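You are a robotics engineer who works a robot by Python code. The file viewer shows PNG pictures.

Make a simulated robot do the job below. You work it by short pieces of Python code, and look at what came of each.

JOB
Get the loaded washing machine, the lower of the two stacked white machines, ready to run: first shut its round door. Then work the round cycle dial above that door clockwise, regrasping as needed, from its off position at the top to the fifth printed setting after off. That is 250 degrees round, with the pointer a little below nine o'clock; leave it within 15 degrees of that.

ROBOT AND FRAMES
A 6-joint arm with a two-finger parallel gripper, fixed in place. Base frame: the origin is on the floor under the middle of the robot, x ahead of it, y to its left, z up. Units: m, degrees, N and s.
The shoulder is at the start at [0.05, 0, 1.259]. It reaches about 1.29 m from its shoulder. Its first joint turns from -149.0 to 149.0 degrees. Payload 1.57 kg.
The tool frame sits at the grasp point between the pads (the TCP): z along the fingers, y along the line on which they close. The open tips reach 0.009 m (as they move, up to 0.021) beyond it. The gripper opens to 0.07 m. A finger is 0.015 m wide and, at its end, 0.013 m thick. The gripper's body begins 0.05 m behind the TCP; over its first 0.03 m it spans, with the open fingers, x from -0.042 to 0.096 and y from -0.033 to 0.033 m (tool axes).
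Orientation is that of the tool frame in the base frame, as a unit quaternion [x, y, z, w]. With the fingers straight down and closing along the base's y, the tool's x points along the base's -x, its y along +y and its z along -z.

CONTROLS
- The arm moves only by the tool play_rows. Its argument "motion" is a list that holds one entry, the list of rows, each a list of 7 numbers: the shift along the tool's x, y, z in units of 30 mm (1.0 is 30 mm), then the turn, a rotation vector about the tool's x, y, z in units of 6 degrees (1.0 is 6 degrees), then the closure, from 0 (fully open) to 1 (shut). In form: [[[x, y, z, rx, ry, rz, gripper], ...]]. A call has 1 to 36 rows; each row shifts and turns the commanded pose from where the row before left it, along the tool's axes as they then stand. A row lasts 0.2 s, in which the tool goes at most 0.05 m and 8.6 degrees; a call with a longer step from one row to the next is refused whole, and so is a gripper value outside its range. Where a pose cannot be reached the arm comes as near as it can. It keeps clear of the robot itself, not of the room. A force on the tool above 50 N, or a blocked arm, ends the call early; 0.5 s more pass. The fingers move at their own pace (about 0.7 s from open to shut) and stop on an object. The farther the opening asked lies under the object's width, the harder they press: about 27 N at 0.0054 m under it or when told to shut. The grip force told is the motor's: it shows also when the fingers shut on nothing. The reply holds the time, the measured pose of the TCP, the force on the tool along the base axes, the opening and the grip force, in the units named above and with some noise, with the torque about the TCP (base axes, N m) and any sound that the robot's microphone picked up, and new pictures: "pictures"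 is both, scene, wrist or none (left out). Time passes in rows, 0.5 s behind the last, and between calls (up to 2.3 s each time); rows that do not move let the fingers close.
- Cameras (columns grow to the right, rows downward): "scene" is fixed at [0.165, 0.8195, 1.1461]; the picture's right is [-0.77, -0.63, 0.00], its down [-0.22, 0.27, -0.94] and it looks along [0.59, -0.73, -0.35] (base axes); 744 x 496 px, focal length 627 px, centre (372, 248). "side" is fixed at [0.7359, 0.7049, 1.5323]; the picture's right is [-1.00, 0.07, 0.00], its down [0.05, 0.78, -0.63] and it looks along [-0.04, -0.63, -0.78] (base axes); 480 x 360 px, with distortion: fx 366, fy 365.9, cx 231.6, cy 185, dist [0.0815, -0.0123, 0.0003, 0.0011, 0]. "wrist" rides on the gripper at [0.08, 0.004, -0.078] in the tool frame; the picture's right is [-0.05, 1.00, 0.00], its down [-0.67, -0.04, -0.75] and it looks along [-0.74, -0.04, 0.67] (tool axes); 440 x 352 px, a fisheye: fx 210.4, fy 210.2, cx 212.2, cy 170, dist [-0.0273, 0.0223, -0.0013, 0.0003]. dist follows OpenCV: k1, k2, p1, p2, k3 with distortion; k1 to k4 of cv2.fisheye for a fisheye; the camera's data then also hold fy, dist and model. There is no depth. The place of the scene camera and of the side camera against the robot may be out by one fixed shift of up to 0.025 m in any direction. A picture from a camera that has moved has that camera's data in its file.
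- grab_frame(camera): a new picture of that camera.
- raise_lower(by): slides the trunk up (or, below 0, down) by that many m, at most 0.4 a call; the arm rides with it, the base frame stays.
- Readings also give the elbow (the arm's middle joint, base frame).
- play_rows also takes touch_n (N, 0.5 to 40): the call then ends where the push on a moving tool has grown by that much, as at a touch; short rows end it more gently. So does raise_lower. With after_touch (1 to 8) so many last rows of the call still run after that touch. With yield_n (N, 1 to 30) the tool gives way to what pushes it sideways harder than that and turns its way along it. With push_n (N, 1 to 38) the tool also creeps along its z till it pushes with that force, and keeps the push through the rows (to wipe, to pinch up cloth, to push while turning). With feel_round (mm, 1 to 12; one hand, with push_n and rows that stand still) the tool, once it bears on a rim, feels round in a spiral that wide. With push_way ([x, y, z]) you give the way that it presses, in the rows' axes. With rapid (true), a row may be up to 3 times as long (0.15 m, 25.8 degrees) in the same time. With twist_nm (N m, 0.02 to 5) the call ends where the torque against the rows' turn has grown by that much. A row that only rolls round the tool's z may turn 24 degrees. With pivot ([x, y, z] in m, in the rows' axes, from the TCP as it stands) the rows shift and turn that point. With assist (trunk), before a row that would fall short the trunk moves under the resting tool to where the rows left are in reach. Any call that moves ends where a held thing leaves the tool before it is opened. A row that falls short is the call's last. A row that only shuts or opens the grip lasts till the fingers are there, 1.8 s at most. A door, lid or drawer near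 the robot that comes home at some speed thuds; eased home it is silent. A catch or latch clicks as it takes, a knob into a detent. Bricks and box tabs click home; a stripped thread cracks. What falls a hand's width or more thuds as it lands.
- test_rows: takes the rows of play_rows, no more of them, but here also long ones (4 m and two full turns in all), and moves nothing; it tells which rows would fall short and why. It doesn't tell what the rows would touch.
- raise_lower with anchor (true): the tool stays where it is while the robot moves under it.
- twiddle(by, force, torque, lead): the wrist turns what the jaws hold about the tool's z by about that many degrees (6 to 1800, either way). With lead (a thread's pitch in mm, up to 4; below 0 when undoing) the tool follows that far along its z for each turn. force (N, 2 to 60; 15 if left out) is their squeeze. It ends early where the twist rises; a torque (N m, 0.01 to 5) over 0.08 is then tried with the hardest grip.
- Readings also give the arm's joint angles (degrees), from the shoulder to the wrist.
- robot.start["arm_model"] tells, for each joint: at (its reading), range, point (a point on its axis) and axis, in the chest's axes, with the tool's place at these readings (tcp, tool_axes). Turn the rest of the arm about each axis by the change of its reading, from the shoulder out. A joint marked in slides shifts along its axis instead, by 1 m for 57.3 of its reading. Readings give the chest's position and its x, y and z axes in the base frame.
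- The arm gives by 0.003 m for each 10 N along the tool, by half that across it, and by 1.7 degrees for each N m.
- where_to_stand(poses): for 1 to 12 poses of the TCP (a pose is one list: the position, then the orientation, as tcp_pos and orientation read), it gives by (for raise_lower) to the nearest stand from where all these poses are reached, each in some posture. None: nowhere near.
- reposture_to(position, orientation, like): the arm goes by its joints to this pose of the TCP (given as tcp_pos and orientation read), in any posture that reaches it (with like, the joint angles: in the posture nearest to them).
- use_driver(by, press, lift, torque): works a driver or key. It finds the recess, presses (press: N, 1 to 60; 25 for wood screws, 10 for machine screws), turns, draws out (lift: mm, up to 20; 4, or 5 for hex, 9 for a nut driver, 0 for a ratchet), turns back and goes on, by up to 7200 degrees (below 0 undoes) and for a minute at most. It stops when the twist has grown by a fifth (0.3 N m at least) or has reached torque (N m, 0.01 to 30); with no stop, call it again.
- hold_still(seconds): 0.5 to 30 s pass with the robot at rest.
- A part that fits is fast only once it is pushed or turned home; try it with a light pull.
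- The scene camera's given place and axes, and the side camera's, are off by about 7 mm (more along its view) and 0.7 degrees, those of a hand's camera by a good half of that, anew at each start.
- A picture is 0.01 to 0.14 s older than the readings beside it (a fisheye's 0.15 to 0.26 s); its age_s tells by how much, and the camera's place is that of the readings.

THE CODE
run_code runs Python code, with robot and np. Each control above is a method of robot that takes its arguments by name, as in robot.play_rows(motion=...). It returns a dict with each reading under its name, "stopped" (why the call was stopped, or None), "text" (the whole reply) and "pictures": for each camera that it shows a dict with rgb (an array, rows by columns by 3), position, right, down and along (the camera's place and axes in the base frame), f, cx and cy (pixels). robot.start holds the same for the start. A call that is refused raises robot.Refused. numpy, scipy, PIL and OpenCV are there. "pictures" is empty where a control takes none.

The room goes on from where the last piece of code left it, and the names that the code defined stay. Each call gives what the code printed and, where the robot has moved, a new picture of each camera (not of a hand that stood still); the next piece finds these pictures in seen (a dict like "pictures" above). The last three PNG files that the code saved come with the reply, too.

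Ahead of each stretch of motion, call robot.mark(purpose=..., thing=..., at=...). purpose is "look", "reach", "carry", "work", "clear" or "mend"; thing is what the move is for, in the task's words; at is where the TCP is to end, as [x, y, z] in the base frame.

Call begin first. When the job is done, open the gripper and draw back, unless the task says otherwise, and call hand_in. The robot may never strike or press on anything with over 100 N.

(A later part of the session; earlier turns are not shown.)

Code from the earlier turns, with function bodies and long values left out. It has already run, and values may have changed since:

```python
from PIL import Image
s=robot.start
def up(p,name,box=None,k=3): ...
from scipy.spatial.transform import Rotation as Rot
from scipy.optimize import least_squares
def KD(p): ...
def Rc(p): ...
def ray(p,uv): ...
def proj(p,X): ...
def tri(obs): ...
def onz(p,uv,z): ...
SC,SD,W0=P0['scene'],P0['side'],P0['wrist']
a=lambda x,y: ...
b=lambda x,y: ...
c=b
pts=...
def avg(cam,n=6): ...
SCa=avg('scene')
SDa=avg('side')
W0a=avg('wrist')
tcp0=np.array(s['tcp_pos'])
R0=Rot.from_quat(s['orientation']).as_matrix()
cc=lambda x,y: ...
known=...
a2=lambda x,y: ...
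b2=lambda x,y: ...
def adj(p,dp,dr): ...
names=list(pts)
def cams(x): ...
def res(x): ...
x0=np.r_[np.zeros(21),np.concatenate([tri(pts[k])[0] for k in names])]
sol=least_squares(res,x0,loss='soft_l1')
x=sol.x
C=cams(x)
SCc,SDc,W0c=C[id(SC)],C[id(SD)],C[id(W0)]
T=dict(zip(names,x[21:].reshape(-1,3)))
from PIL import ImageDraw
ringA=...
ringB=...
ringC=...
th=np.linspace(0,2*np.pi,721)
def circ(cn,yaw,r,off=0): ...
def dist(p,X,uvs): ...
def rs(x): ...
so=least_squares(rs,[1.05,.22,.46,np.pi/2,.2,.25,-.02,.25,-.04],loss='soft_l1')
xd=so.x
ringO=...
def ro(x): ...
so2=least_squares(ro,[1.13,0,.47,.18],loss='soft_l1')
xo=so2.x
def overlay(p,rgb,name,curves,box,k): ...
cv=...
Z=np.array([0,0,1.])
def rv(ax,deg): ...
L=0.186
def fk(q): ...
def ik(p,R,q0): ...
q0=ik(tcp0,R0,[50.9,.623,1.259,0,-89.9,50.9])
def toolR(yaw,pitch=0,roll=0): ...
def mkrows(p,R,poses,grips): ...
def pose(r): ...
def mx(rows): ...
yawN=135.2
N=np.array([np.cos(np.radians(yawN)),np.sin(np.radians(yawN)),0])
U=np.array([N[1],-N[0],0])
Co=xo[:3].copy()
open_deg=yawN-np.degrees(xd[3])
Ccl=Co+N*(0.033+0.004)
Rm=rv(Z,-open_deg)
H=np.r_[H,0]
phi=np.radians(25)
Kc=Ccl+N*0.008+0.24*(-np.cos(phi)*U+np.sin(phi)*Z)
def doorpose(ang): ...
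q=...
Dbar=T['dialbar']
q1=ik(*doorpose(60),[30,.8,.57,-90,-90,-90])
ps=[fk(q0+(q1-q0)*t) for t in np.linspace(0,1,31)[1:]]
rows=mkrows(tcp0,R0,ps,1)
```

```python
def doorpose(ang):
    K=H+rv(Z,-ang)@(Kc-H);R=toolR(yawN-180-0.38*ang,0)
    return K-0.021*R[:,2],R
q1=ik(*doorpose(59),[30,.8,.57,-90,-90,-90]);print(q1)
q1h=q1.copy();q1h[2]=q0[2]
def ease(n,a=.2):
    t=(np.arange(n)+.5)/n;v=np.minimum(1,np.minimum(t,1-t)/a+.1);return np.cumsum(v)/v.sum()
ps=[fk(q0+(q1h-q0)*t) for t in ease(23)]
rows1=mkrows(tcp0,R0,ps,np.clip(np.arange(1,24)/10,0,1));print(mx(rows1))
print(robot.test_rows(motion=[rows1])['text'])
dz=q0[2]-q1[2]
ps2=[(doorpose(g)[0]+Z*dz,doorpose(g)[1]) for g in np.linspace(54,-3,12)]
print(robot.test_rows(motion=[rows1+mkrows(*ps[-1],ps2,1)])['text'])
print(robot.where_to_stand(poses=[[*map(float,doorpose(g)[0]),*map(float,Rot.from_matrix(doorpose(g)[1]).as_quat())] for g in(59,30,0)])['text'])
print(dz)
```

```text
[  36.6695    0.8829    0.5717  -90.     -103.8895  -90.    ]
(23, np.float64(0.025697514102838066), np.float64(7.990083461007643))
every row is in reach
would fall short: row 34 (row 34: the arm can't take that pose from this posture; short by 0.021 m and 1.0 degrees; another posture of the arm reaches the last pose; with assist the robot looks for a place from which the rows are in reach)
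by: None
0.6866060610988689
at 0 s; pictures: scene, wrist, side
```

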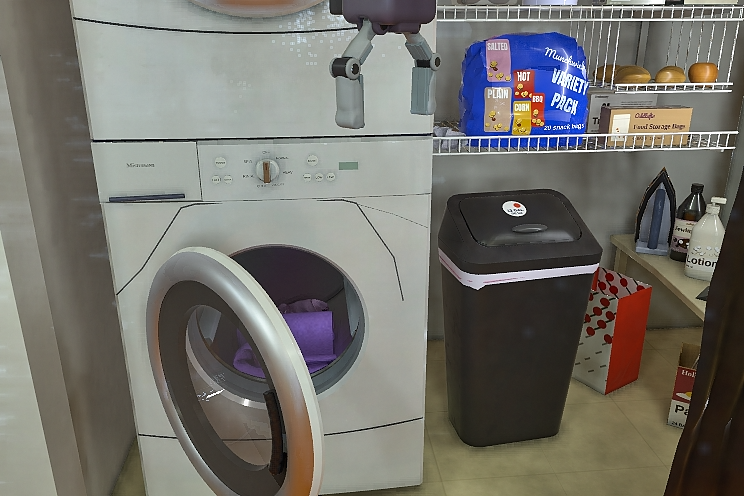

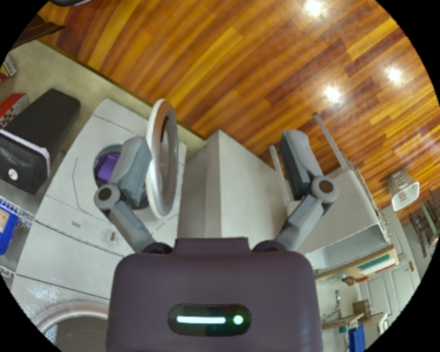

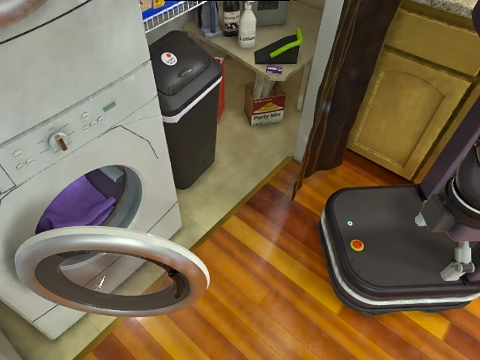

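```python
def P7(pr): return [*map(float,pr[0]),*map(float,Rot.from_matrix(pr[1]).as_quat())]
ps_c=[fk(q0+(q1h-q0)*t) for t in np.linspace(0,1,7)[1:]]
rc=mkrows(tcp0,R0,ps_c,1)
print(robot.test_rows(motion=[rc])['text'])
for n in(20,30):
    ps2=[(doorpose(g)[0]+Z*dz,doorpose(g)[1]) for g in np.linspace(56,-3,n)]
    print(n,robot.test_rows(motion=[rc+mkrows(*ps_c[-1],ps2,1)])['text'])
for g in(59,30,0):
  for d in(0,.1,.2,.3,.4,dz):
    print(g,d,robot.where_to_stand(poses=[P7((doorpose(g)[0]+Z*d,doorpose(g)[1]))])['text'])
print(robot.where_to_stand(poses=[P7((Dbar,toolR(yawN-180)))])['text'])
```

```text
every row is in reach
20 every row is in reach
30 every row is in reach
59 0 by: None
59 0.1 by: None
59 0.2 by: None
59 0.3 by: None
59 0.4 by: None
59 0.6866060610988689 by: 0.0
30 0 by: None
30 0.1 by: None
30 0.2 by: None
30 0.3 by: None
30 0.4 by: None
30 0.6866060610988689 by: 0.0
0 0 by: None
0 0.1 by: None
0 0.2 by: None
0 0.3 by: None
0 0.4 by: None
0 0.6866060610988689 by: 0.0
by: None
at 0 s; pictures: scene, wrist, side
```

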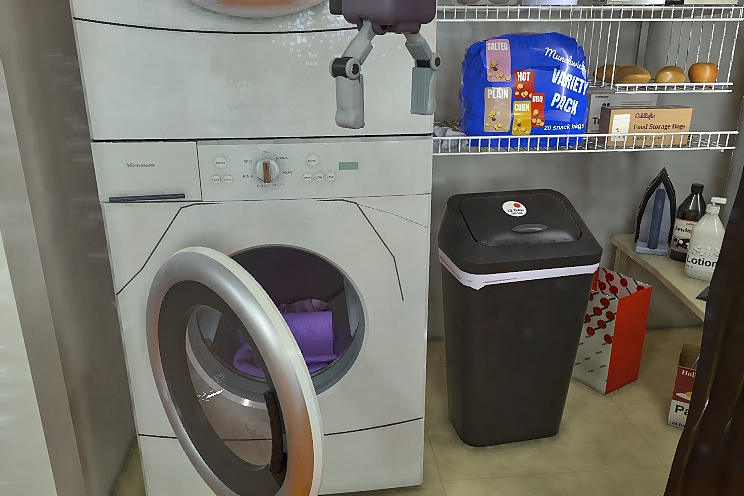

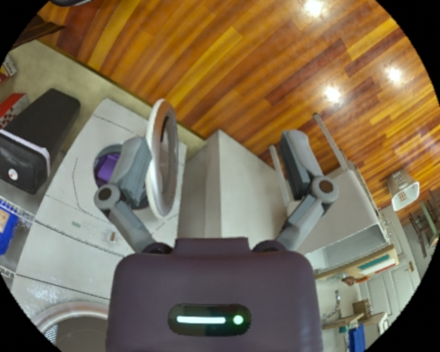

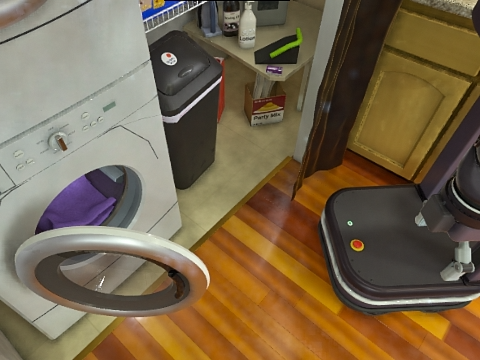

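```python
def show(r): print({k:r.get(k) for k in('time','stopped','tcp_pos','orientation','contact_force','torque','gripper_width','finger_force','joint angles','chest position')}); print([l for l in r['text'].split('\n') if not any(l.startswith(k) for k in('time','tcp_pos','orientation','contact_force','torque','gripper_width','finger_force','joint angles','chest','elbow'))])
robot.mark(purpose='reach',thing='washing machine door',at=[float(v) for v in doorpose(59)[0]])
r=robot.play_rows(motion=[rows1],pictures='both');show(r);pic1=r['pictures'];r1=r
if not r['stopped']:
    r=robot.raise_lower(by=-0.4);show(r)
```

```text
{'time': 5.2, 'stopped': None, 'tcp_pos': [0.8309, 0.3575, 1.2592], 'orientation': [0.588, -0.392, 0.588, 0.394], 'contact_force': [-0.7, 0.0, 0.1], 'torque': [0.0, 0.05, 0.01], 'gripper_width': 0.0, 'finger_force': 22.3, 'joint angles': [-36.6, 0.0, 11.6, 11.6, -90.1, -104.1, -90.2], 'chest position': [0.0003, -0.0002, 1.2597]}
["joints allow a turn about the tool's z of: [260.0, -80.0]", 'trunk travel left (down, up): [-0.754, 0.216]']
{'time': 10.0, 'stopped': None, 'tcp_pos': [0.8318, 0.3562, 0.8602], 'orientation': [0.589, -0.392, 0.588, 0.393], 'contact_force': [-0.1, 0.0, -0.1], 'torque': [-0.01, 0.02, -0.01], 'gripper_width': 0.0, 'finger_force': 22.5, 'joint angles': [-36.6, 0.0, 11.6, 11.6, -90.0, -104.1, -90.1], 'chest position': [0.0009, 0.0, 0.8591]}
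['trunk travel left (down, up): [-0.354, 0.616]']
at 10 s; pictures: scene, wrist, side
```

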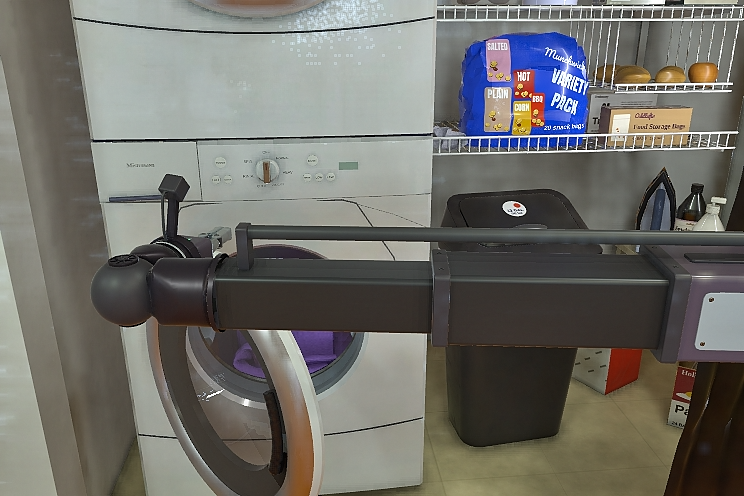

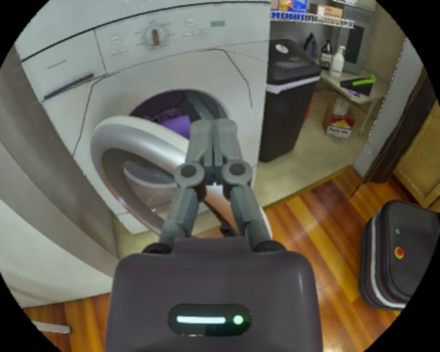

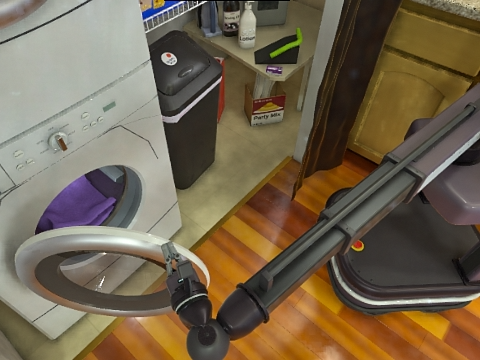

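```python
r2=r;W1=avg('wrist',4);SC1=avg('scene',3);SD1=avg('side',3)
p,R=pose(r)
tip=(p+0.021*R[:,2])[None];wc=(p-L*R[:,2])[None]
overlay(W1,W1['rgb'],'c.png',cv+[(T[k][None],'red') for k in('dialbar','display','lineRend','lineRknee','start','power','kickR')]+[(tip,'cyan')],(40,0,300,260),4)
overlay(SDc,SD1['rgb'],'b.png',[(tip,'red'),(wc,'red'),(p[None],'cyan')],(130,220,260,360),8)
overlay(SCc,SC1['rgb'],'a.png',[(tip,'red'),(wc,'red'),(p[None],'cyan')],(80,160,280,340),5)
print(W1['position'])
```

```text
[0.7971 0.4247 0.9391]
at 10 s; pictures: c.png, b.png, a.png
```

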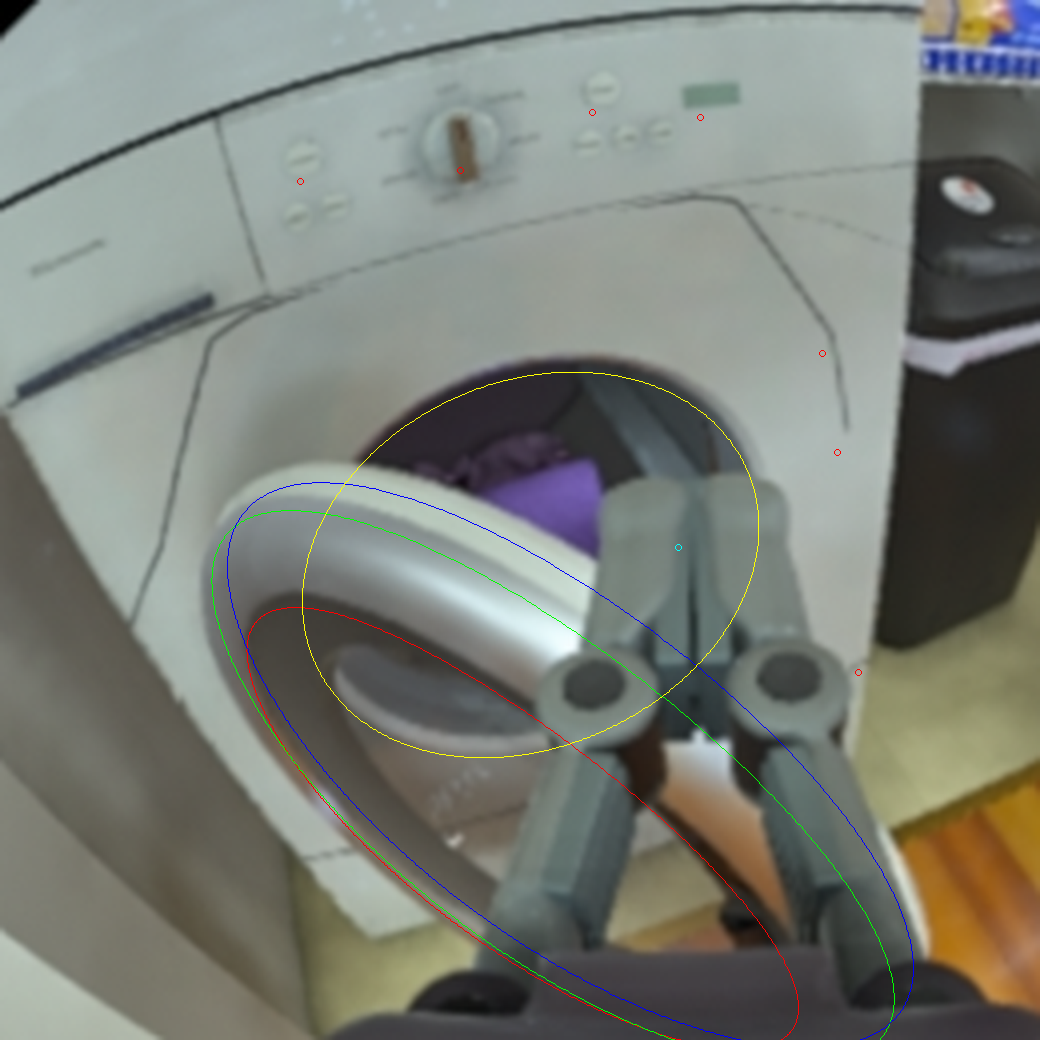

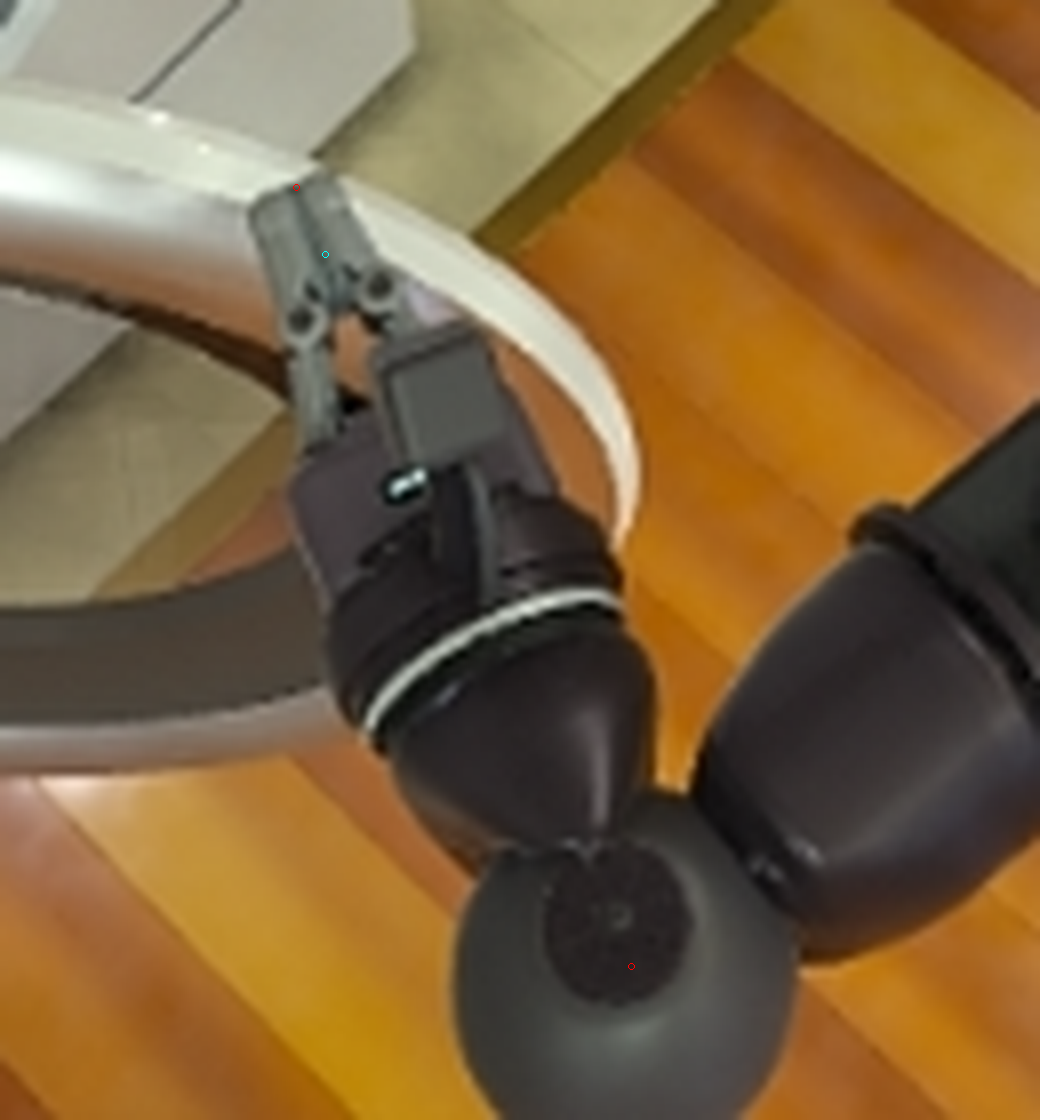

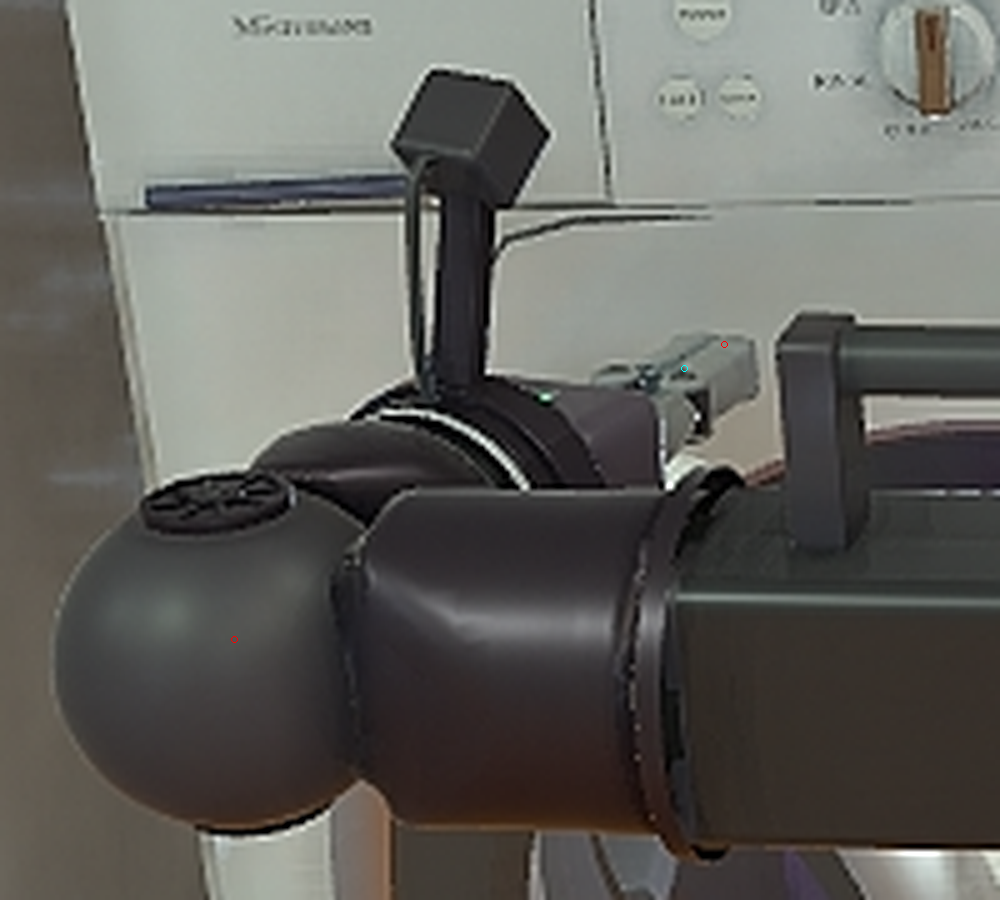

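```python
w1=lambda x,y:np.array([40+x/4-.5,y/4-.5])
for k,uv in dict(dialbar=(463,149),display=(711,94),start=(602,88),power=(302,157),lineRend=(847,429),lineRknee=(832,335),lineRtop=(739,202),drawer=(268,293),OFF=(450,89),NORMAL=(504,96),HEAVY=(526,139),RINSE=(399,178),SPIN=(393,134)).items():
    pts[k].append((W1,w1(*uv)))
known2=known+[(SC,wc[0],np.array([80+222/5-.5,160+660/5-.5])),(SD,wc[0],np.array([130+625/8-.5,220+988/8-.5])),(SD,tip[0]+Z*.0075,np.array([130+290/8-.5,220+187/8-.5]))]
WR=[W0,W1]
def adjw(p,dp,dr): return adj(p,Rc(p).T@dp,Rc(p).T@dr)
def BA(x0=None):
    global T,SCc,SDc,xw,names,CC
    names=list(pts);nw=len(WR)
    def cams(x):
        C={id(SC):adj(SC,x[0:3]+x[3:6],x[6:9]),id(SD):adj(SD,x[0:3]+x[9:12],x[12:15])}
        for i,w in enumerate(WR): C[id(w)]=adjw(w,x[15:18]+x[21+6*i:24+6*i],x[18:21]+x[24+6*i:27+6*i])
        return C
    o=21+6*nw
    def res(x):
        C=cams(x);r=[x[0:3]/.012,x[3:6]/.005,x[6:9]/.008,x[9:12]/.005,x[12:15]/.008,x[15:18]/.003,x[18:21]/.008,(x[21:o].reshape(-1,6)/np.array([.0007]*3+[.002]*3)).ravel()]
        X=x[o:].reshape(-1,3)
        for k,Xi in zip(names,X):
            for p,uv in pts[k]: r.append((proj(C[id(p)],Xi)[0]-uv)/.5)
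        for p,Xi,uv in known2: r.append((proj(C[id(p)],Xi)[0]-uv)/1.5)
        r.append([(X[names.index('kickR'),2]-X[names.index('kickL'),2])/.002])
        return np.concatenate(r)
    x0=np.r_[np.zeros(o),np.concatenate([T[k] if k in T else tri(pts[k])[0] for k in names])]
    sol=least_squares(res,x0,loss='soft_l1',x_scale=.01);x=sol.x
    print(x[:o].reshape(-1,3),sol.cost)
    CC=cams(x);SCc,SDc=CC[id(SC)],CC[id(SD)];xw=x[15:21]
    T=dict(zip(names,x[o:].reshape(-1,3)))
    for k in names: print(k,T[k],[tuple(np.round(proj(CC[id(p)],T[k])[0]-uv,1).tolist()) for p,uv in pts[k]])
    print([np.round(proj(CC[id(p)],X)[0]-uv,1) for p,X,uv in known2])
BA()
xd=least_squares(rs,xd,loss='soft_l1').x;xo=least_squares(ro,xo,loss='soft_l1').x;print(xd,np.degrees(xd[3]),xo)
d=T['kickL']-T['kickR'];print(np.degrees(np.arctan2(d[1],d[0])));d=T['power']-T['start'];print(np.degrees(np.arctan2(d[1],d[0])))
```

```text
[[ 0.005   0.0079 -0.0188]
 [ 0.0023  0.0016 -0.0007]
 [-0.0081 -0.0085  0.0045]
 [-0.0013 -0.0004 -0.0011]
 [ 0.0036  0.0089 -0.0012]
 [ 0.0005 -0.0017  0.0021]
 [-0.0117 -0.0055 -0.0012]
 [ 0.0001 -0.      0.0001]
 [ 0.     -0.     -0.0002]
 [-0.     -0.      0.    ]
 [-0.0004 -0.0002  0.0002]] 22.101078664034763
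dialbar [1.1094 0.023  0.8479] [(-0.2, 0.2), (-0.2, -0.1), (0.4, -0.1), (0.7, -0.3)]
display [ 1.0135 -0.1125  0.852 ] [(0.2, -0.0), (0.1, -0.0), (0.4, 0.2), (-0.1, 0.1)]
lineRend [ 0.9339 -0.2006  0.5438] [(0.4, -0.4), (-0.3, 0.2), (0.2, 0.1), (0.0, 1.4)]
lineRknee [ 0.9471 -0.1833  0.6472] [(0.2, -0.3), (-0.3, 0.2), (0.3, -0.7), (0.1, -0.0)]
lineRtop [ 1.0024 -0.1245  0.7717] [(0.2, -0.0), (0.1, 0.3), (-0.1, -0.1), (-0.4, -0.2)]
kickR [ 0.8968 -0.2375  0.2311] [(-0.0, -0.0), (-0.0, 0.2), (-0.4, -0.1)]
kickL [1.3666 0.2336 0.2311] [(0.1, 0.1), (0.0, 0.2), (-0.1, 1.2)]
botR [ 0.8951 -0.2384  0.0363] [(-0.6, 0.2), (0.4, -0.6), (-1.2, 0.1)]
panelR [ 0.8993 -0.2438  0.7861] [(-0.2, -0.1), (0.0, -0.1), (-0.2, -0.4)]
start [ 1.0635 -0.0592  0.8655] [(0.4, -0.3), (-0.0, 0.3), (-0.2, 0.1)]
power [1.194  0.0693 0.8644] [(-0.1, -0.3), (-0.0, 0.1), (0.2, 0.2)]
drawer [1.2232 0.1005 0.7876] [(-0.1, 0.0), (0.1, -0.1), (-0.0, 0.0)]
handletop [0.869  0.2524 0.5558] [(0.2, -0.1), (-0.2, 0.6)]
handlebot [0.8655 0.2549 0.3986] [(-0.2, 0.1), (0.2, -0.6)]
OFF [1.1288 0.0048 0.883 ] [(0.2, -0.0), (0.1, 0.0), (-0.3, 0.0)]
NORMAL [ 1.1059 -0.0164  0.8711] [(-0.0, -0.0), (0.1, -0.1), (-0.1, 0.1)]
HEAVY [ 1.0998 -0.0245  0.8404] [(-0.1, 0.1), (0.1, -0.2), (-0.0, 0.0)]
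RINSE [1.1559 0.0319 0.8348] [(-0.2, 0.1), (-0.0, -0.0), (0.2, -0.2)]
SPIN [1.1547 0.0311 0.8646] [(0.0, 0.3), (-0.1, 0.1), (-0.0, -0.5)]
bartop [1.1082 0.024  0.8687] [(-0.3, 0.2), (0.2, -0.6)]
barbot [1.1095 0.0227 0.8277] [(0.1, -0.1), (-0.1, 0.1)]
[array([-0.3,  0.1]), array([-0.4,  0.2]), array([0.3, 0.3]), array([ 0. , -0.4]), array([0.4, 0. ]), array([-0.5,  0.1])]
[ 1.036   0.2403  0.482   1.4661  0.2155  0.2661 -0.0139  0.2699 -0.032 ] 84.00043600612976 [ 1.1301 -0.0002  0.486   0.2008]
45.08094228298043
44.549269514461244
at 10 s; pictures: none, as the robot has not moved
```

```python
yawN=135.1;N=np.array([np.cos(np.radians(yawN)),np.sin(np.radians(yawN)),0]);U=np.array([N[1],-N[0],0])
Co=xo[:3].copy();open_deg=yawN-np.degrees(xd[3]);Ccl=Co+N*(0.032+0.004);Rm=rv(Z,-open_deg)
H=np.r_[np.linalg.solve((np.eye(3)-Rm)[:2,:2],(xd[:3]-Rm@Ccl)[:2]),0];print(open_deg,H)
robot.mark(purpose='reach',thing='washing machine door',at=[.832,.356,.58])
r=robot.raise_lower(by=-0.28);show(r)
p,R=pose(r);zp=r['chest position'][2]
hz=p[2]-xd[2];Kc=Ccl+N*0.008-np.sqrt(.238**2-hz**2)*U;Kc[2]=p[2]
v=np.array([.8,1.3,1.4,1.4,1.4,1.4,1.6,1.9]+[2.2]*16+[2.0,1.8,1.6,1.4,1.2,1.0,.7]);angs=59-np.cumsum(v)*(59-4.5)/v.sum()
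off=p-doorpose(59)[0];print(off)
ps=[(doorpose(g)[0]+off*max(0,1-(i+1)/4),doorpose(g)[1]) for i,g in enumerate(angs)]
rows2=mkrows(p,R,ps,1);print(mx(rows2));t=robot.test_rows(motion=[rows2])['text'];print(t)
if t.startswith('every') and not r['stopped']:
    robot.mark(purpose='work',thing='washing machine door',at=[float(x) for x in doorpose(0)[0]])
    r=robot.play_rows(motion=[rows2]);show(r)
```

```text
51.099563993870234 [1.2953 0.2046 0.    ]
{'time': 13.6, 'stopped': None, 'tcp_pos': [0.8319, 0.3564, 0.5795], 'orientation': [0.589, -0.392, 0.588, 0.393], 'contact_force': [-0.1, 0.4, 1.1], 'torque': [-0.03, -0.04, 0.01], 'gripper_width': 0.0, 'finger_force': 22.4, 'joint angles': [-36.6, 0.0, 11.6, 11.6, -90.0, -104.1, -90.1], 'chest position': [0.0006, 0.0002, 0.5806]}
['trunk travel left (down, up): [-0.074, 0.896]']
[0.0055 0.0015 0.    ]
(31, np.float64(0.01802200457676919), np.float64(0.8121568627451146))
every row is in reach
{'time': 20.2, 'stopped': None, 'tcp_pos': [0.9076, -0.0796, 0.5805], 'orientation': [0.649, -0.281, 0.65, 0.28], 'contact_force': [0.1, -0.3, 0.1], 'torque': [0.01, -0.02, 0.01], 'gripper_width': 0.0, 'finger_force': 21.7, 'joint angles': [-4.4, 0.0, 7.2, 7.2, -90.1, -51.0, -89.8], 'chest position': [-0.0006, -0.0003, 0.5785]}
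["joints allow a turn about the tool's z of: [260.0, -80.0]", 'trunk travel left (down, up): [-0.074, 0.896]']
at 20 s; pictures: scene, wrist, side
```

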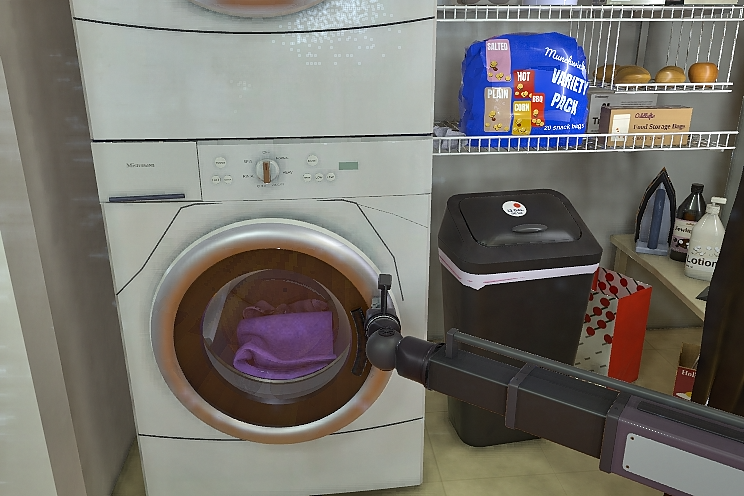

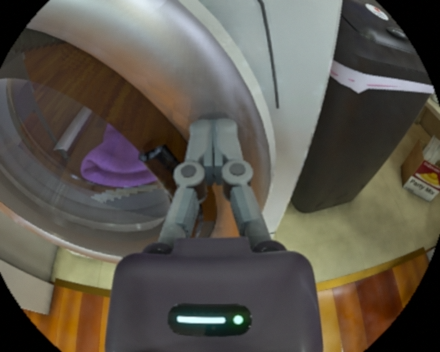

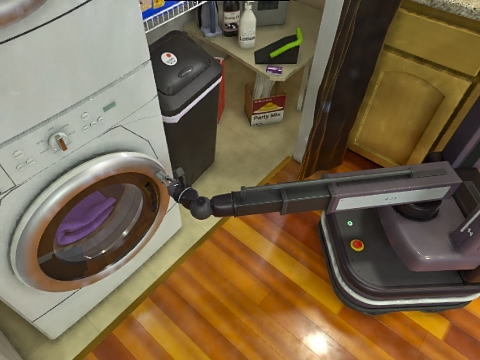

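```python
r3=r;pic3=dict(seen)
p,R=pose(r)
ps=[doorpose(g) for g in np.linspace(4.5,-1.5,15)[1:]]
rows3=mkrows(p,R,ps,1);print(mx(rows3));t=robot.test_rows(motion=[rows3])['text'];print(t)
r=robot.play_rows(motion=[rows3],touch_n=25);show(r)
print((pose(r)[0]-doorpose(0)[0])@N)
```

```text
(14, np.float64(0.003587851311686498), np.float64(0.2924183541971939))
every row is in reach
{'time': 23.4, 'stopped': "stopped in row 14: the force on the tool changed by as much as was asked; the commanded pose now lies on the row's line, as far along as the tool got", 'tcp_pos': [0.9267, -0.1052, 0.5793], 'orientation': [0.654, -0.269, 0.654, 0.269], 'contact_force': [-3.8, 1.1, -0.4], 'torque': [0.01, -0.03, -0.02], 'gripper_width': 0.0, 'finger_force': 22.4, 'joint angles': [-2.0, 0.0, 7.6, 7.6, -89.9, -46.6, -90.0], 'chest position': [-0.0006, -0.0003, 0.5786]}
["joints allow a turn about the tool's z of: [260.0, -80.0]", 'trunk travel left (down, up): [-0.074, 0.896]', 'heard: click', "stopped in row 14: the force on the tool changed by as much as was asked; the commanded pose now lies on the row's line, as far along as the tool got"]
0.004967315179920037
at 23 s; pictures: scene, wrist, side
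```

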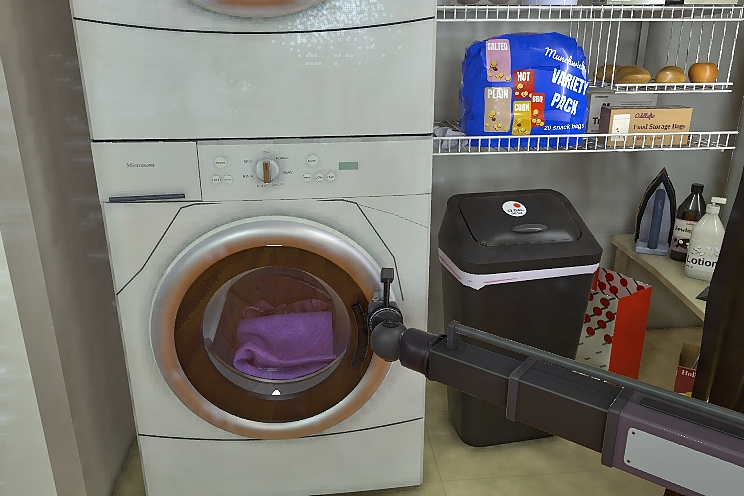

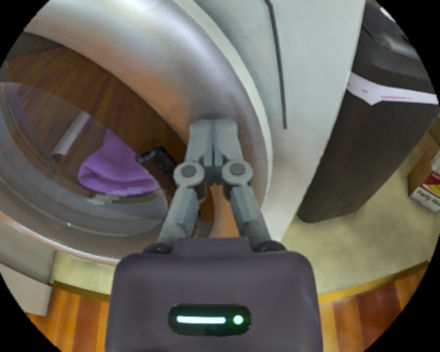

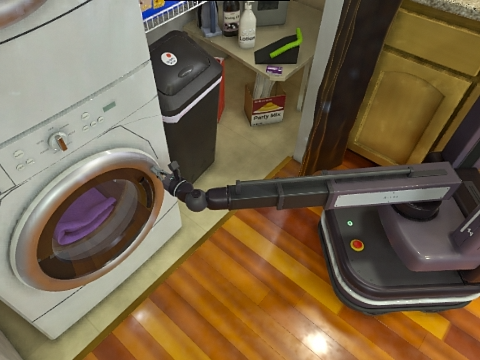

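```python
r4=r;W2=avg('wrist',4);SC2=avg('scene',3);SD2=avg('side',3)
def doorcv(ang):
    cn=H+rv(Z,-ang)@(Ccl-H);y=np.radians(yawN-ang)
    return [(circ(cn,y,xd[4]),'red'),(circ(cn,y,xd[5],xd[6]),'lime'),(circ(cn,y,xd[7],xd[8]),'blue')]
overlay(SCc,SC2['rgb'],'a.png',doorcv(0),(130,190,430,460),4);overlay(SDc,SD2['rgb'],'b.png',doorcv(0),(0,120,200,310),6)
overlay(adjw(W2,xw[:3],xw[3:]),W2['rgb'],'c.png',doorcv(0)+[(T[k][None],'red') for k in('lineRend','lineRknee','kickR')],(80,0,380,280),4)
```

```text
at 23 s; pictures: a.png, b.png, c.png
```

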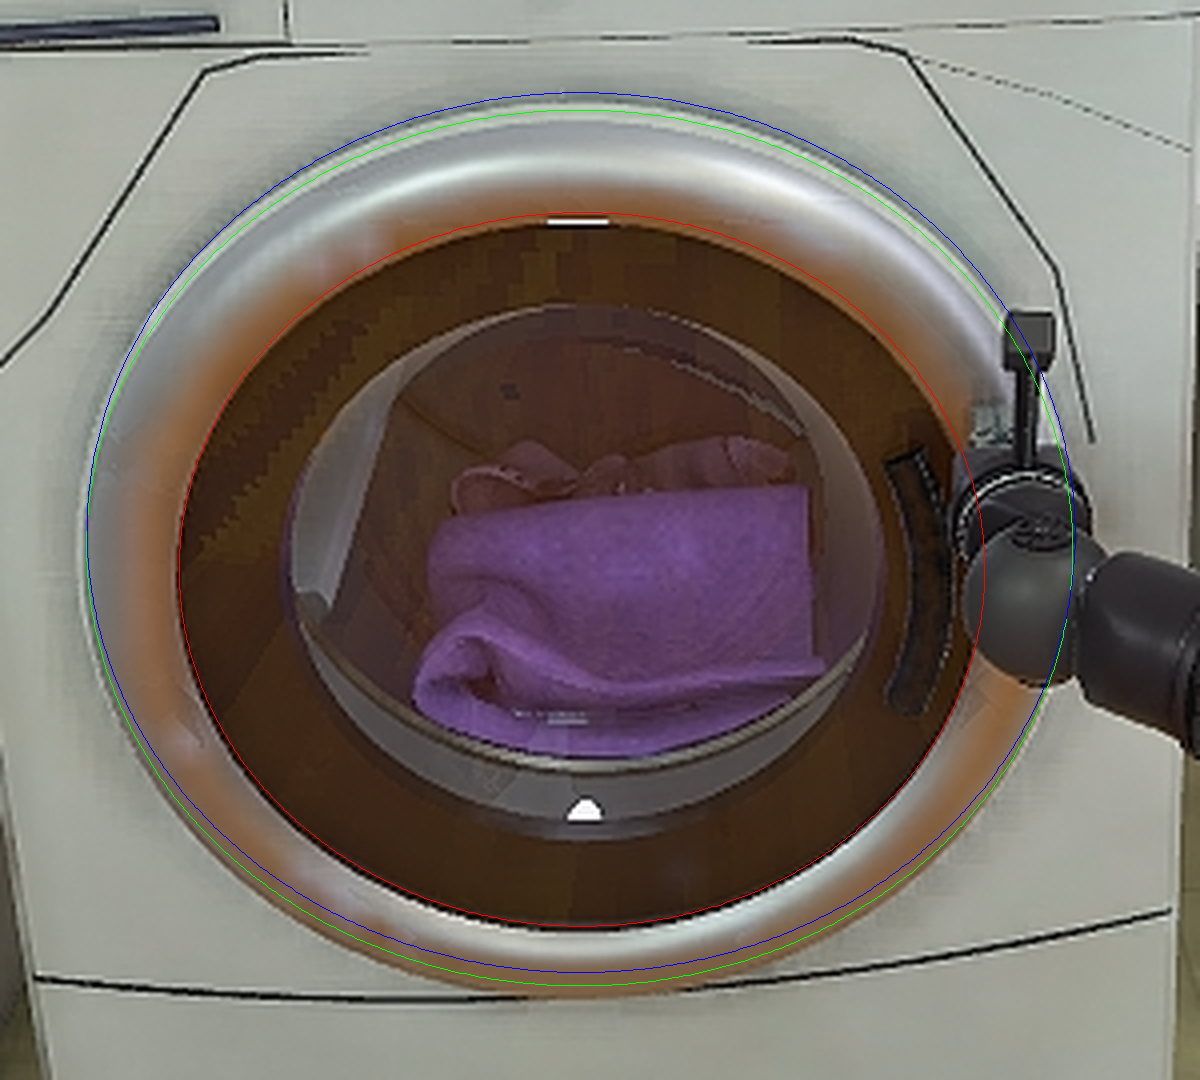

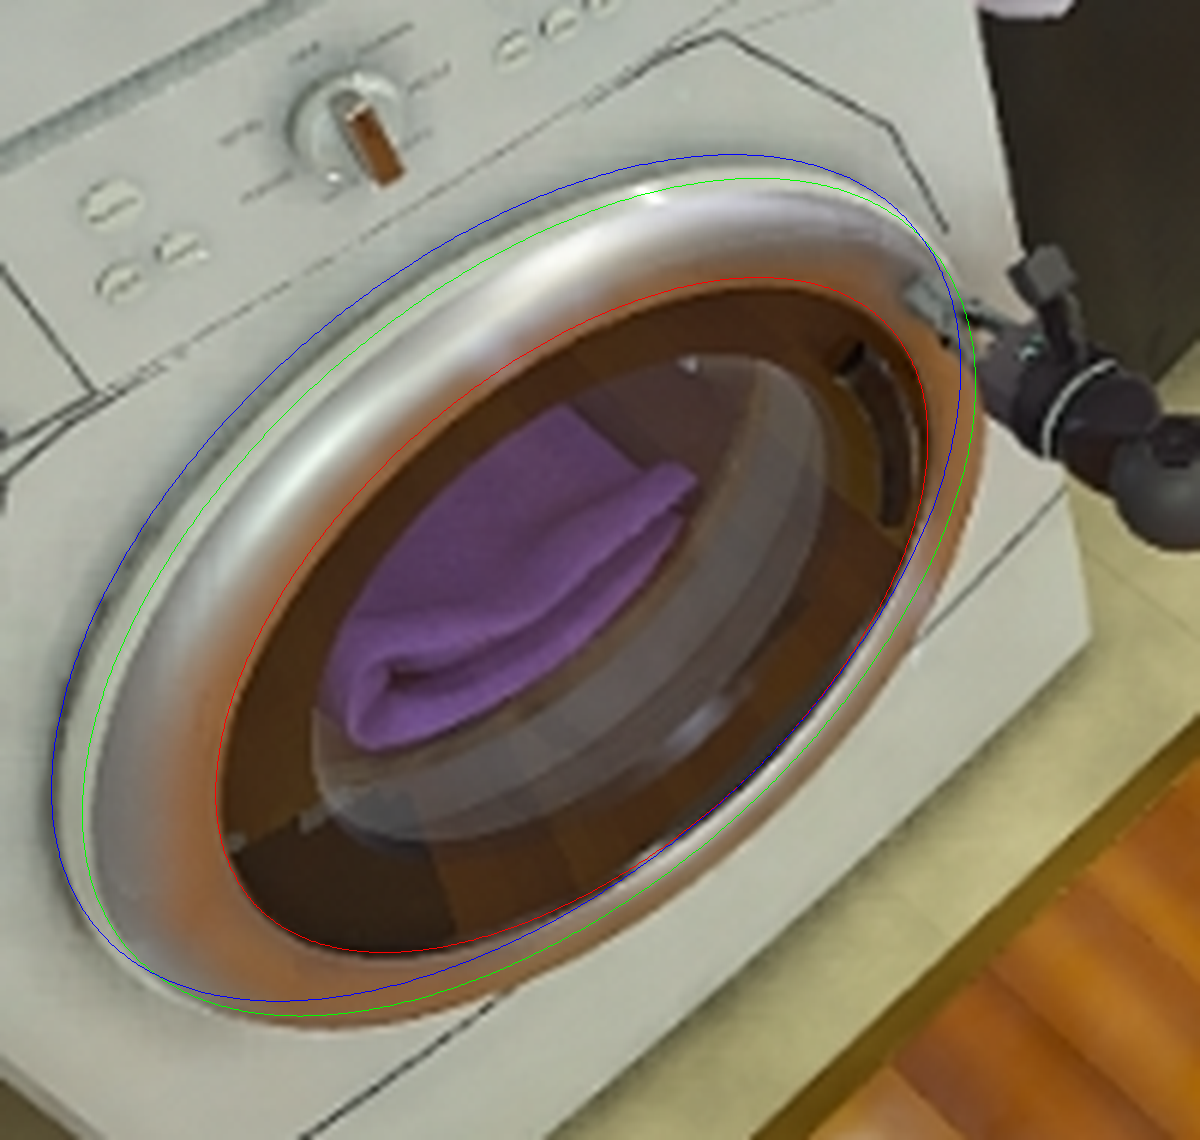

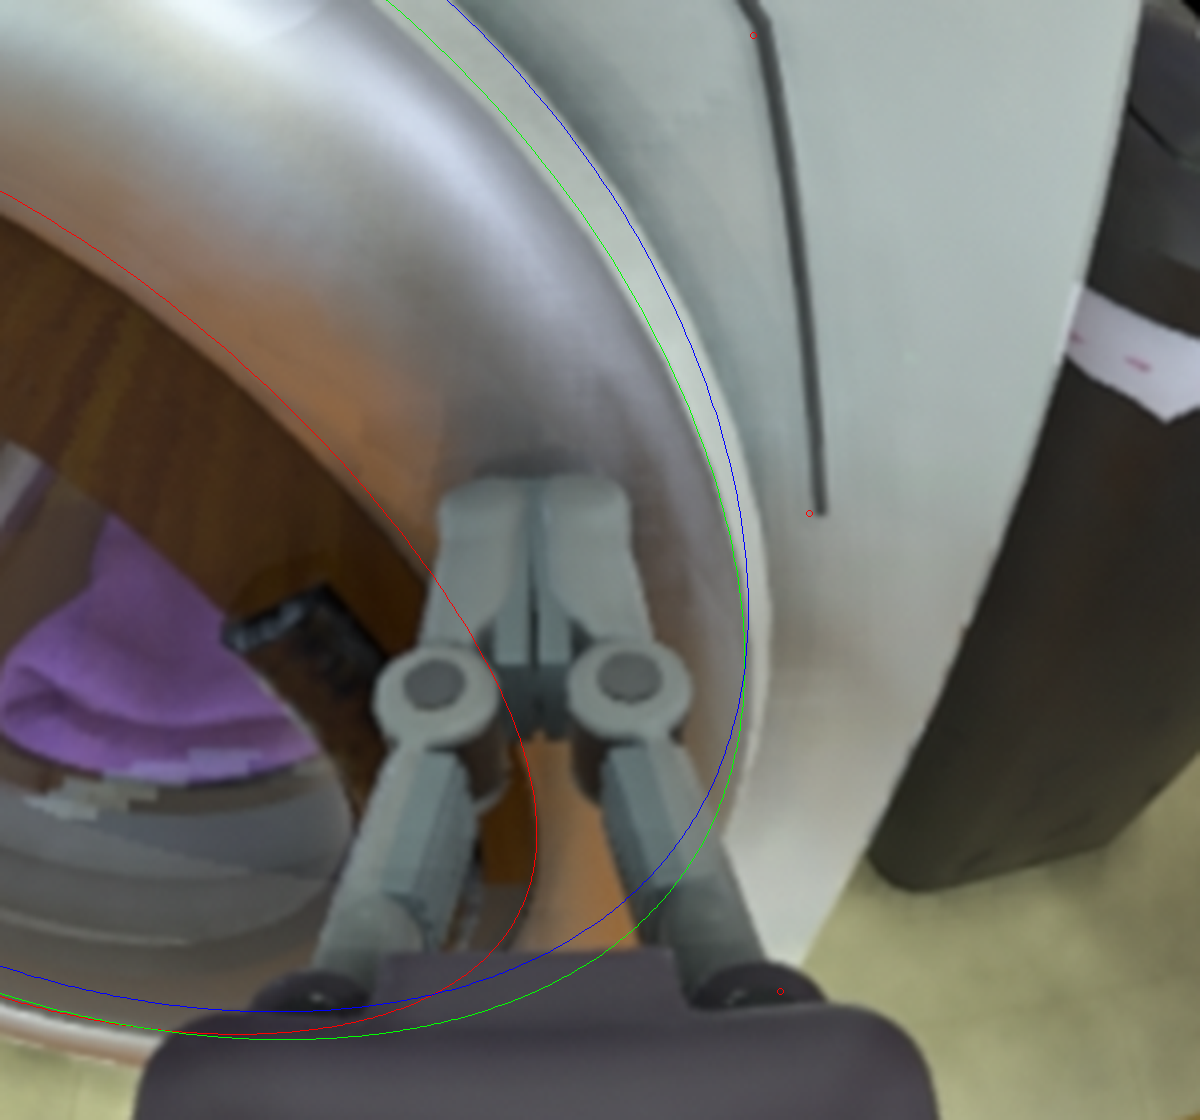

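```python
w2=lambda x,y:np.array([80+x/4-.5,y/4-.5])
pts['lineRend'].append((W2,w2(821,515)));pts['lineRknee'].append((W2,w2(766,22)));WR.append(W2)
pts['lineRend']=[o for o in pts['lineRend'] if o[0] is not W1]
BA()
Dbar=(T['dialbar']*2+T['bartop']+T['barbot'])/4
pan=np.mean([T[k] for k in('OFF','NORMAL','HEAVY','RINSE','SPIN')],0)
print('bar',Dbar,'out',(Dbar-pan)@N,[(k,round((T[k]-Dbar)@N,4),round((T[k]-Dbar)@U,4)) for k in T])
p,R=pose(r);print('tip n',(p+.021*R[:,2]-pan)@N)
```

```text
[[ 0.0059  0.0075 -0.0186]
 [ 0.0018  0.0018 -0.0007]
 [-0.0077 -0.0079  0.0042]
 [-0.0008 -0.0006 -0.0011]
 [ 0.0046  0.0109 -0.0023]
 [-0.0007 -0.0003  0.0037]
 [-0.0093 -0.0044 -0.    ]
 [ 0.      0.     -0.    ]
 [-0.0004 -0.0006 -0.0004]
 [ 0.0002 -0.0001  0.    ]
 [ 0.0001  0.0007  0.0005]
 [-0.0003  0.0001  0.0001]
 [-0.0001 -0.0003 -0.0001]] 20.582245100241156
dialbar [1.1084 0.0235 0.8474] [(-0.2, 0.3), (-0.2, -0.1), (0.4, 0.1), (0.8, -0.3)]
display [ 1.0125 -0.1117  0.8517] [(0.2, -0.0), (0.0, -0.0), (0.3, 0.4), (-0.0, 0.2)]
lineRend [ 0.9314 -0.1983  0.5444] [(0.5, -0.2), (-0.1, 0.3), (0.2, -0.0), (-0.1, 0.0)]
lineRknee [ 0.9454 -0.1816  0.648 ] [(0.2, -0.5), (-0.3, 0.1), (0.2, -0.6), (0.3, 0.1), (-0.0, 0.0)]
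lineRtop [ 1.0012 -0.1234  0.7716] [(0.2, -0.0), (0.1, 0.3), (-0.1, 0.0), (-0.3, -0.1)]
kickR [ 0.8947 -0.2352  0.2325] [(-0.0, -0.0), (-0.1, 0.2), (-0.4, -0.1)]
kickL [1.3636 0.2346 0.2324] [(0.1, 0.1), (0.0, 0.1), (0.0, 1.3)]
botR [ 0.8923 -0.2353  0.0389] [(-0.6, 0.2), (0.4, -0.6), (-1.2, 0.1)]
panelR [ 0.8981 -0.2424  0.786 ] [(-0.2, -0.1), (0.0, -0.0), (-0.3, -0.4)]
start [ 1.0625 -0.0584  0.8652] [(0.3, -0.3), (-0.0, 0.3), (-0.2, 0.1)]
power [1.1929 0.0697 0.864 ] [(-0.1, -0.2), (-0.0, 0.1), (0.2, 0.2)]
drawer [1.2217 0.101  0.7874] [(-0.0, 0.0), (0.1, -0.2), (-0.1, 0.1)]
handletop [0.868  0.253  0.5561] [(0.2, -0.1), (-0.2, 0.6)]
handlebot [0.8641 0.2557 0.3994] [(-0.2, 0.1), (0.2, -0.7)]
OFF [1.1277 0.0053 0.8825] [(0.1, -0.0), (0.1, 0.0), (-0.2, -0.0)]
NORMAL [ 1.1049 -0.0158  0.8708] [(-0.1, -0.0), (0.1, -0.1), (-0.1, 0.1)]
HEAVY [ 1.0986 -0.0238  0.8401] [(-0.2, 0.1), (0.1, -0.2), (0.0, 0.0)]
RINSE [1.1547 0.0325 0.8344] [(-0.2, 0.1), (-0.0, -0.0), (0.2, -0.2)]
SPIN [1.1536 0.0316 0.8642] [(0.0, 0.3), (-0.1, 0.1), (-0.0, -0.5)]
bartop [1.1071 0.0245 0.8683] [(-0.3, 0.2), (0.2, -0.6)]
barbot [1.1084 0.0233 0.8274] [(0.1, -0.1), (-0.1, 0.1)]
[array([-0.3,  0.1]), array([-0.3,  0.2]), array([0.3, 0.3]), array([-0.2, -0.5]), array([0.4, 0. ]), array([-0.7,  0. ])]
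bar [1.1081 0.0237 0.8476] out 0.02652393006780644 [('dialbar', np.float64(-0.0004), np.float64(0.0001)), ('display', np.float64(-0.0278), np.float64(-0.1634)), ('lineRend', np.float64(-0.0316), np.float64(-0.2819)), ('lineRknee', np.float64(-0.0296), np.float64(-0.2603)), ('lineRtop', np.float64(-0.0281), np.float64(-0.1797)), ('kickR', np.float64(-0.0316), np.float64(-0.334)), ('kickL', np.float64(-0.0321), np.float64(0.3297)), ('botR', np.float64(-0.03), np.float64(-0.3357)), ('panelR', np.float64(-0.0391), np.float64(-0.3367)), ('start', np.float64(-0.0257), np.float64(-0.0904)), ('power', np.float64(-0.0276), np.float64(0.0924)), ('drawer', np.float64(-0.026), np.float64(0.1349)), ('handletop', np.float64(0.3319), np.float64(-0.0071)), ('handlebot', np.float64(0.3366), np.float64(-0.0079)), ('OFF', np.float64(-0.0269), np.float64(0.0008)), ('NORMAL', np.float64(-0.0256), np.float64(-0.0302)), ('HEAVY', np.float64(-0.0268), np.float64(-0.0403)), ('RINSE', np.float64(-0.0268), np.float64(0.0391)), ('SPIN', np.float64(-0.0266), np.float64(0.0377)), ('bartop', np.float64(0.0013), np.float64(-0.0001)), ('barbot', np.float64(-0.0005), np.float64(-0.0001))]
tip n 0.043019259045512945
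at 23 s; pictures: none, as the robot has not moved
```

```python
Rd=toolR(yawN-180)
p,R=pose(r);pre=Dbar+N*0.075;tg=pre.copy();tg[2]=p[2]
c1=p+N*0.075;c2=tg-U*0.10+N*0.005
def bez(t): return (1-t)**3*p+3*(1-t)**2*t*c1+3*(1-t)*t*t*c2+t**3*tg
ts=ease(11,.25)
ps=[(bez(t),R@Rot.from_rotvec(t*Rot.from_matrix(R.T@Rd).as_rotvec()).as_matrix()) for t in ts]
gr=np.interp(np.arange(11),[2,7],[1,.45])
rows4=mkrows(p,R,ps,gr);print(mx(rows4),[round((q[0]-pan)@N-.021,3) for q in ps]);t=robot.test_rows(motion=[rows4])['text'];print(t)
if t.startswith('every'):
    robot.mark(purpose='reach',thing='cycle dial',at=[float(x) for x in pre])
    r=robot.play_rows(motion=[rows4]);show(r)
    if not r['stopped']:
        r=robot.raise_lower(by=float(0.847-r['tcp_pos'][2]));show(r)
```

```text
(11, np.float64(0.034895041287177124), np.float64(0.020757720582967067)) [np.float64(0.05), np.float64(0.063), np.float64(0.078), np.float64(0.087), np.float64(0.091), np.float64(0.092), np.float64(0.09), np.float64(0.086), np.float64(0.083), np.float64(0.081), np.float64(0.081)]
every row is in reach
{'time': 26.1, 'stopped': None, 'tcp_pos': [1.0533, 0.0768, 0.58], 'orientation': [0.656, -0.268, 0.654, 0.265], 'contact_force': [-0.3, 0.0, -0.3], 'torque': [-0.03, -0.01, -0.02], 'gripper_width': 0.0385, 'finger_force': 0.1, 'joint angles': [-13.4, 0.0, 11.9, 11.9, -89.9, -57.7, -90.0], 'chest position': [-0.0006, -0.0003, 0.5785]}
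["joints allow a turn about the tool's z of: [260.0, -80.0]", 'trunk travel left (down, up): [-0.074, 0.896]']
{'time': 29.6, 'stopped': None, 'tcp_pos': [1.0539, 0.0779, 0.8464], 'orientation': [0.653, -0.267, 0.656, 0.267], 'contact_force': [0.8, 0.1, -0.2], 'torque': [0.01, -0.02, 0.04], 'gripper_width': 0.0385, 'finger_force': 0.1, 'joint angles': [-13.4, 0.0, 11.9, 11.9, -90.2, -57.6, -89.8], 'chest position': [0.0005, 0.0004, 0.8448]}
['trunk travel left (down, up): [-0.341, 0.629]']
at 30 s; pictures: scene, wrist, side
```

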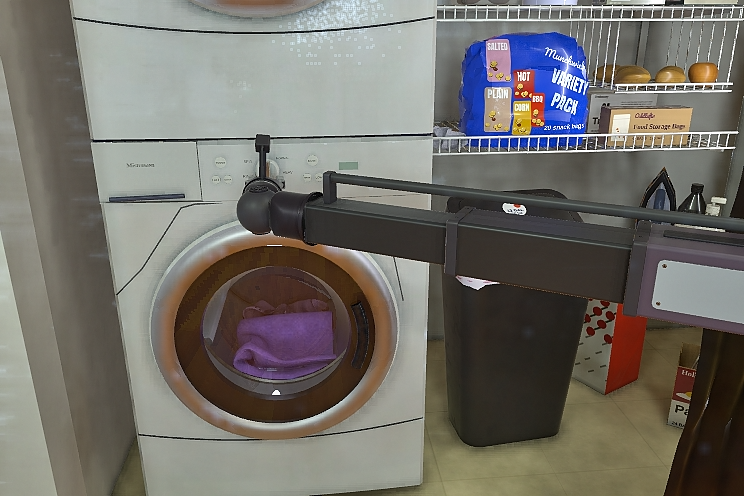

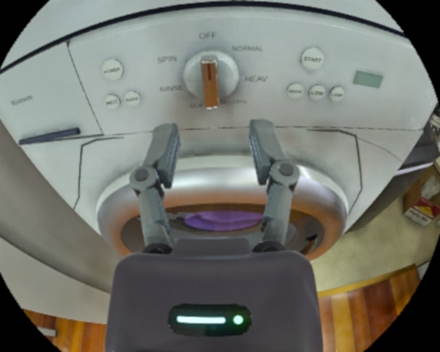

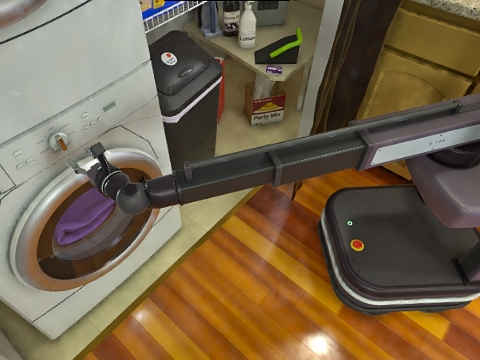

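```python
r5=r;W3=avg('wrist',8);SD3=avg('side',4);SC3=avg('scene',3)
W3c=adjw(W3,xw[:3],xw[3:])
overlay(W3c,W3['rgb'],'a.png',[(T[k][None],'red') for k in('dialbar','bartop','barbot','OFF','NORMAL','HEAVY','RINSE','SPIN')],(150,20,280,140),9)
overlay(W3c,W3['rgb'],'b.png',[(T[k][None],'red') for k in('display','start','power','drawer','lineRtop')],(70,20,400,220),4)
p,R=pose(r)
overlay(SDc,SD3['rgb'],'c.png',[((p+R@[0.0075,sg*.01925,.018])[None],'red') for sg in(-1,1)],(35,115,135,205),11)
```

```text
at 30 s; pictures: a.png, b.png, c.png
```

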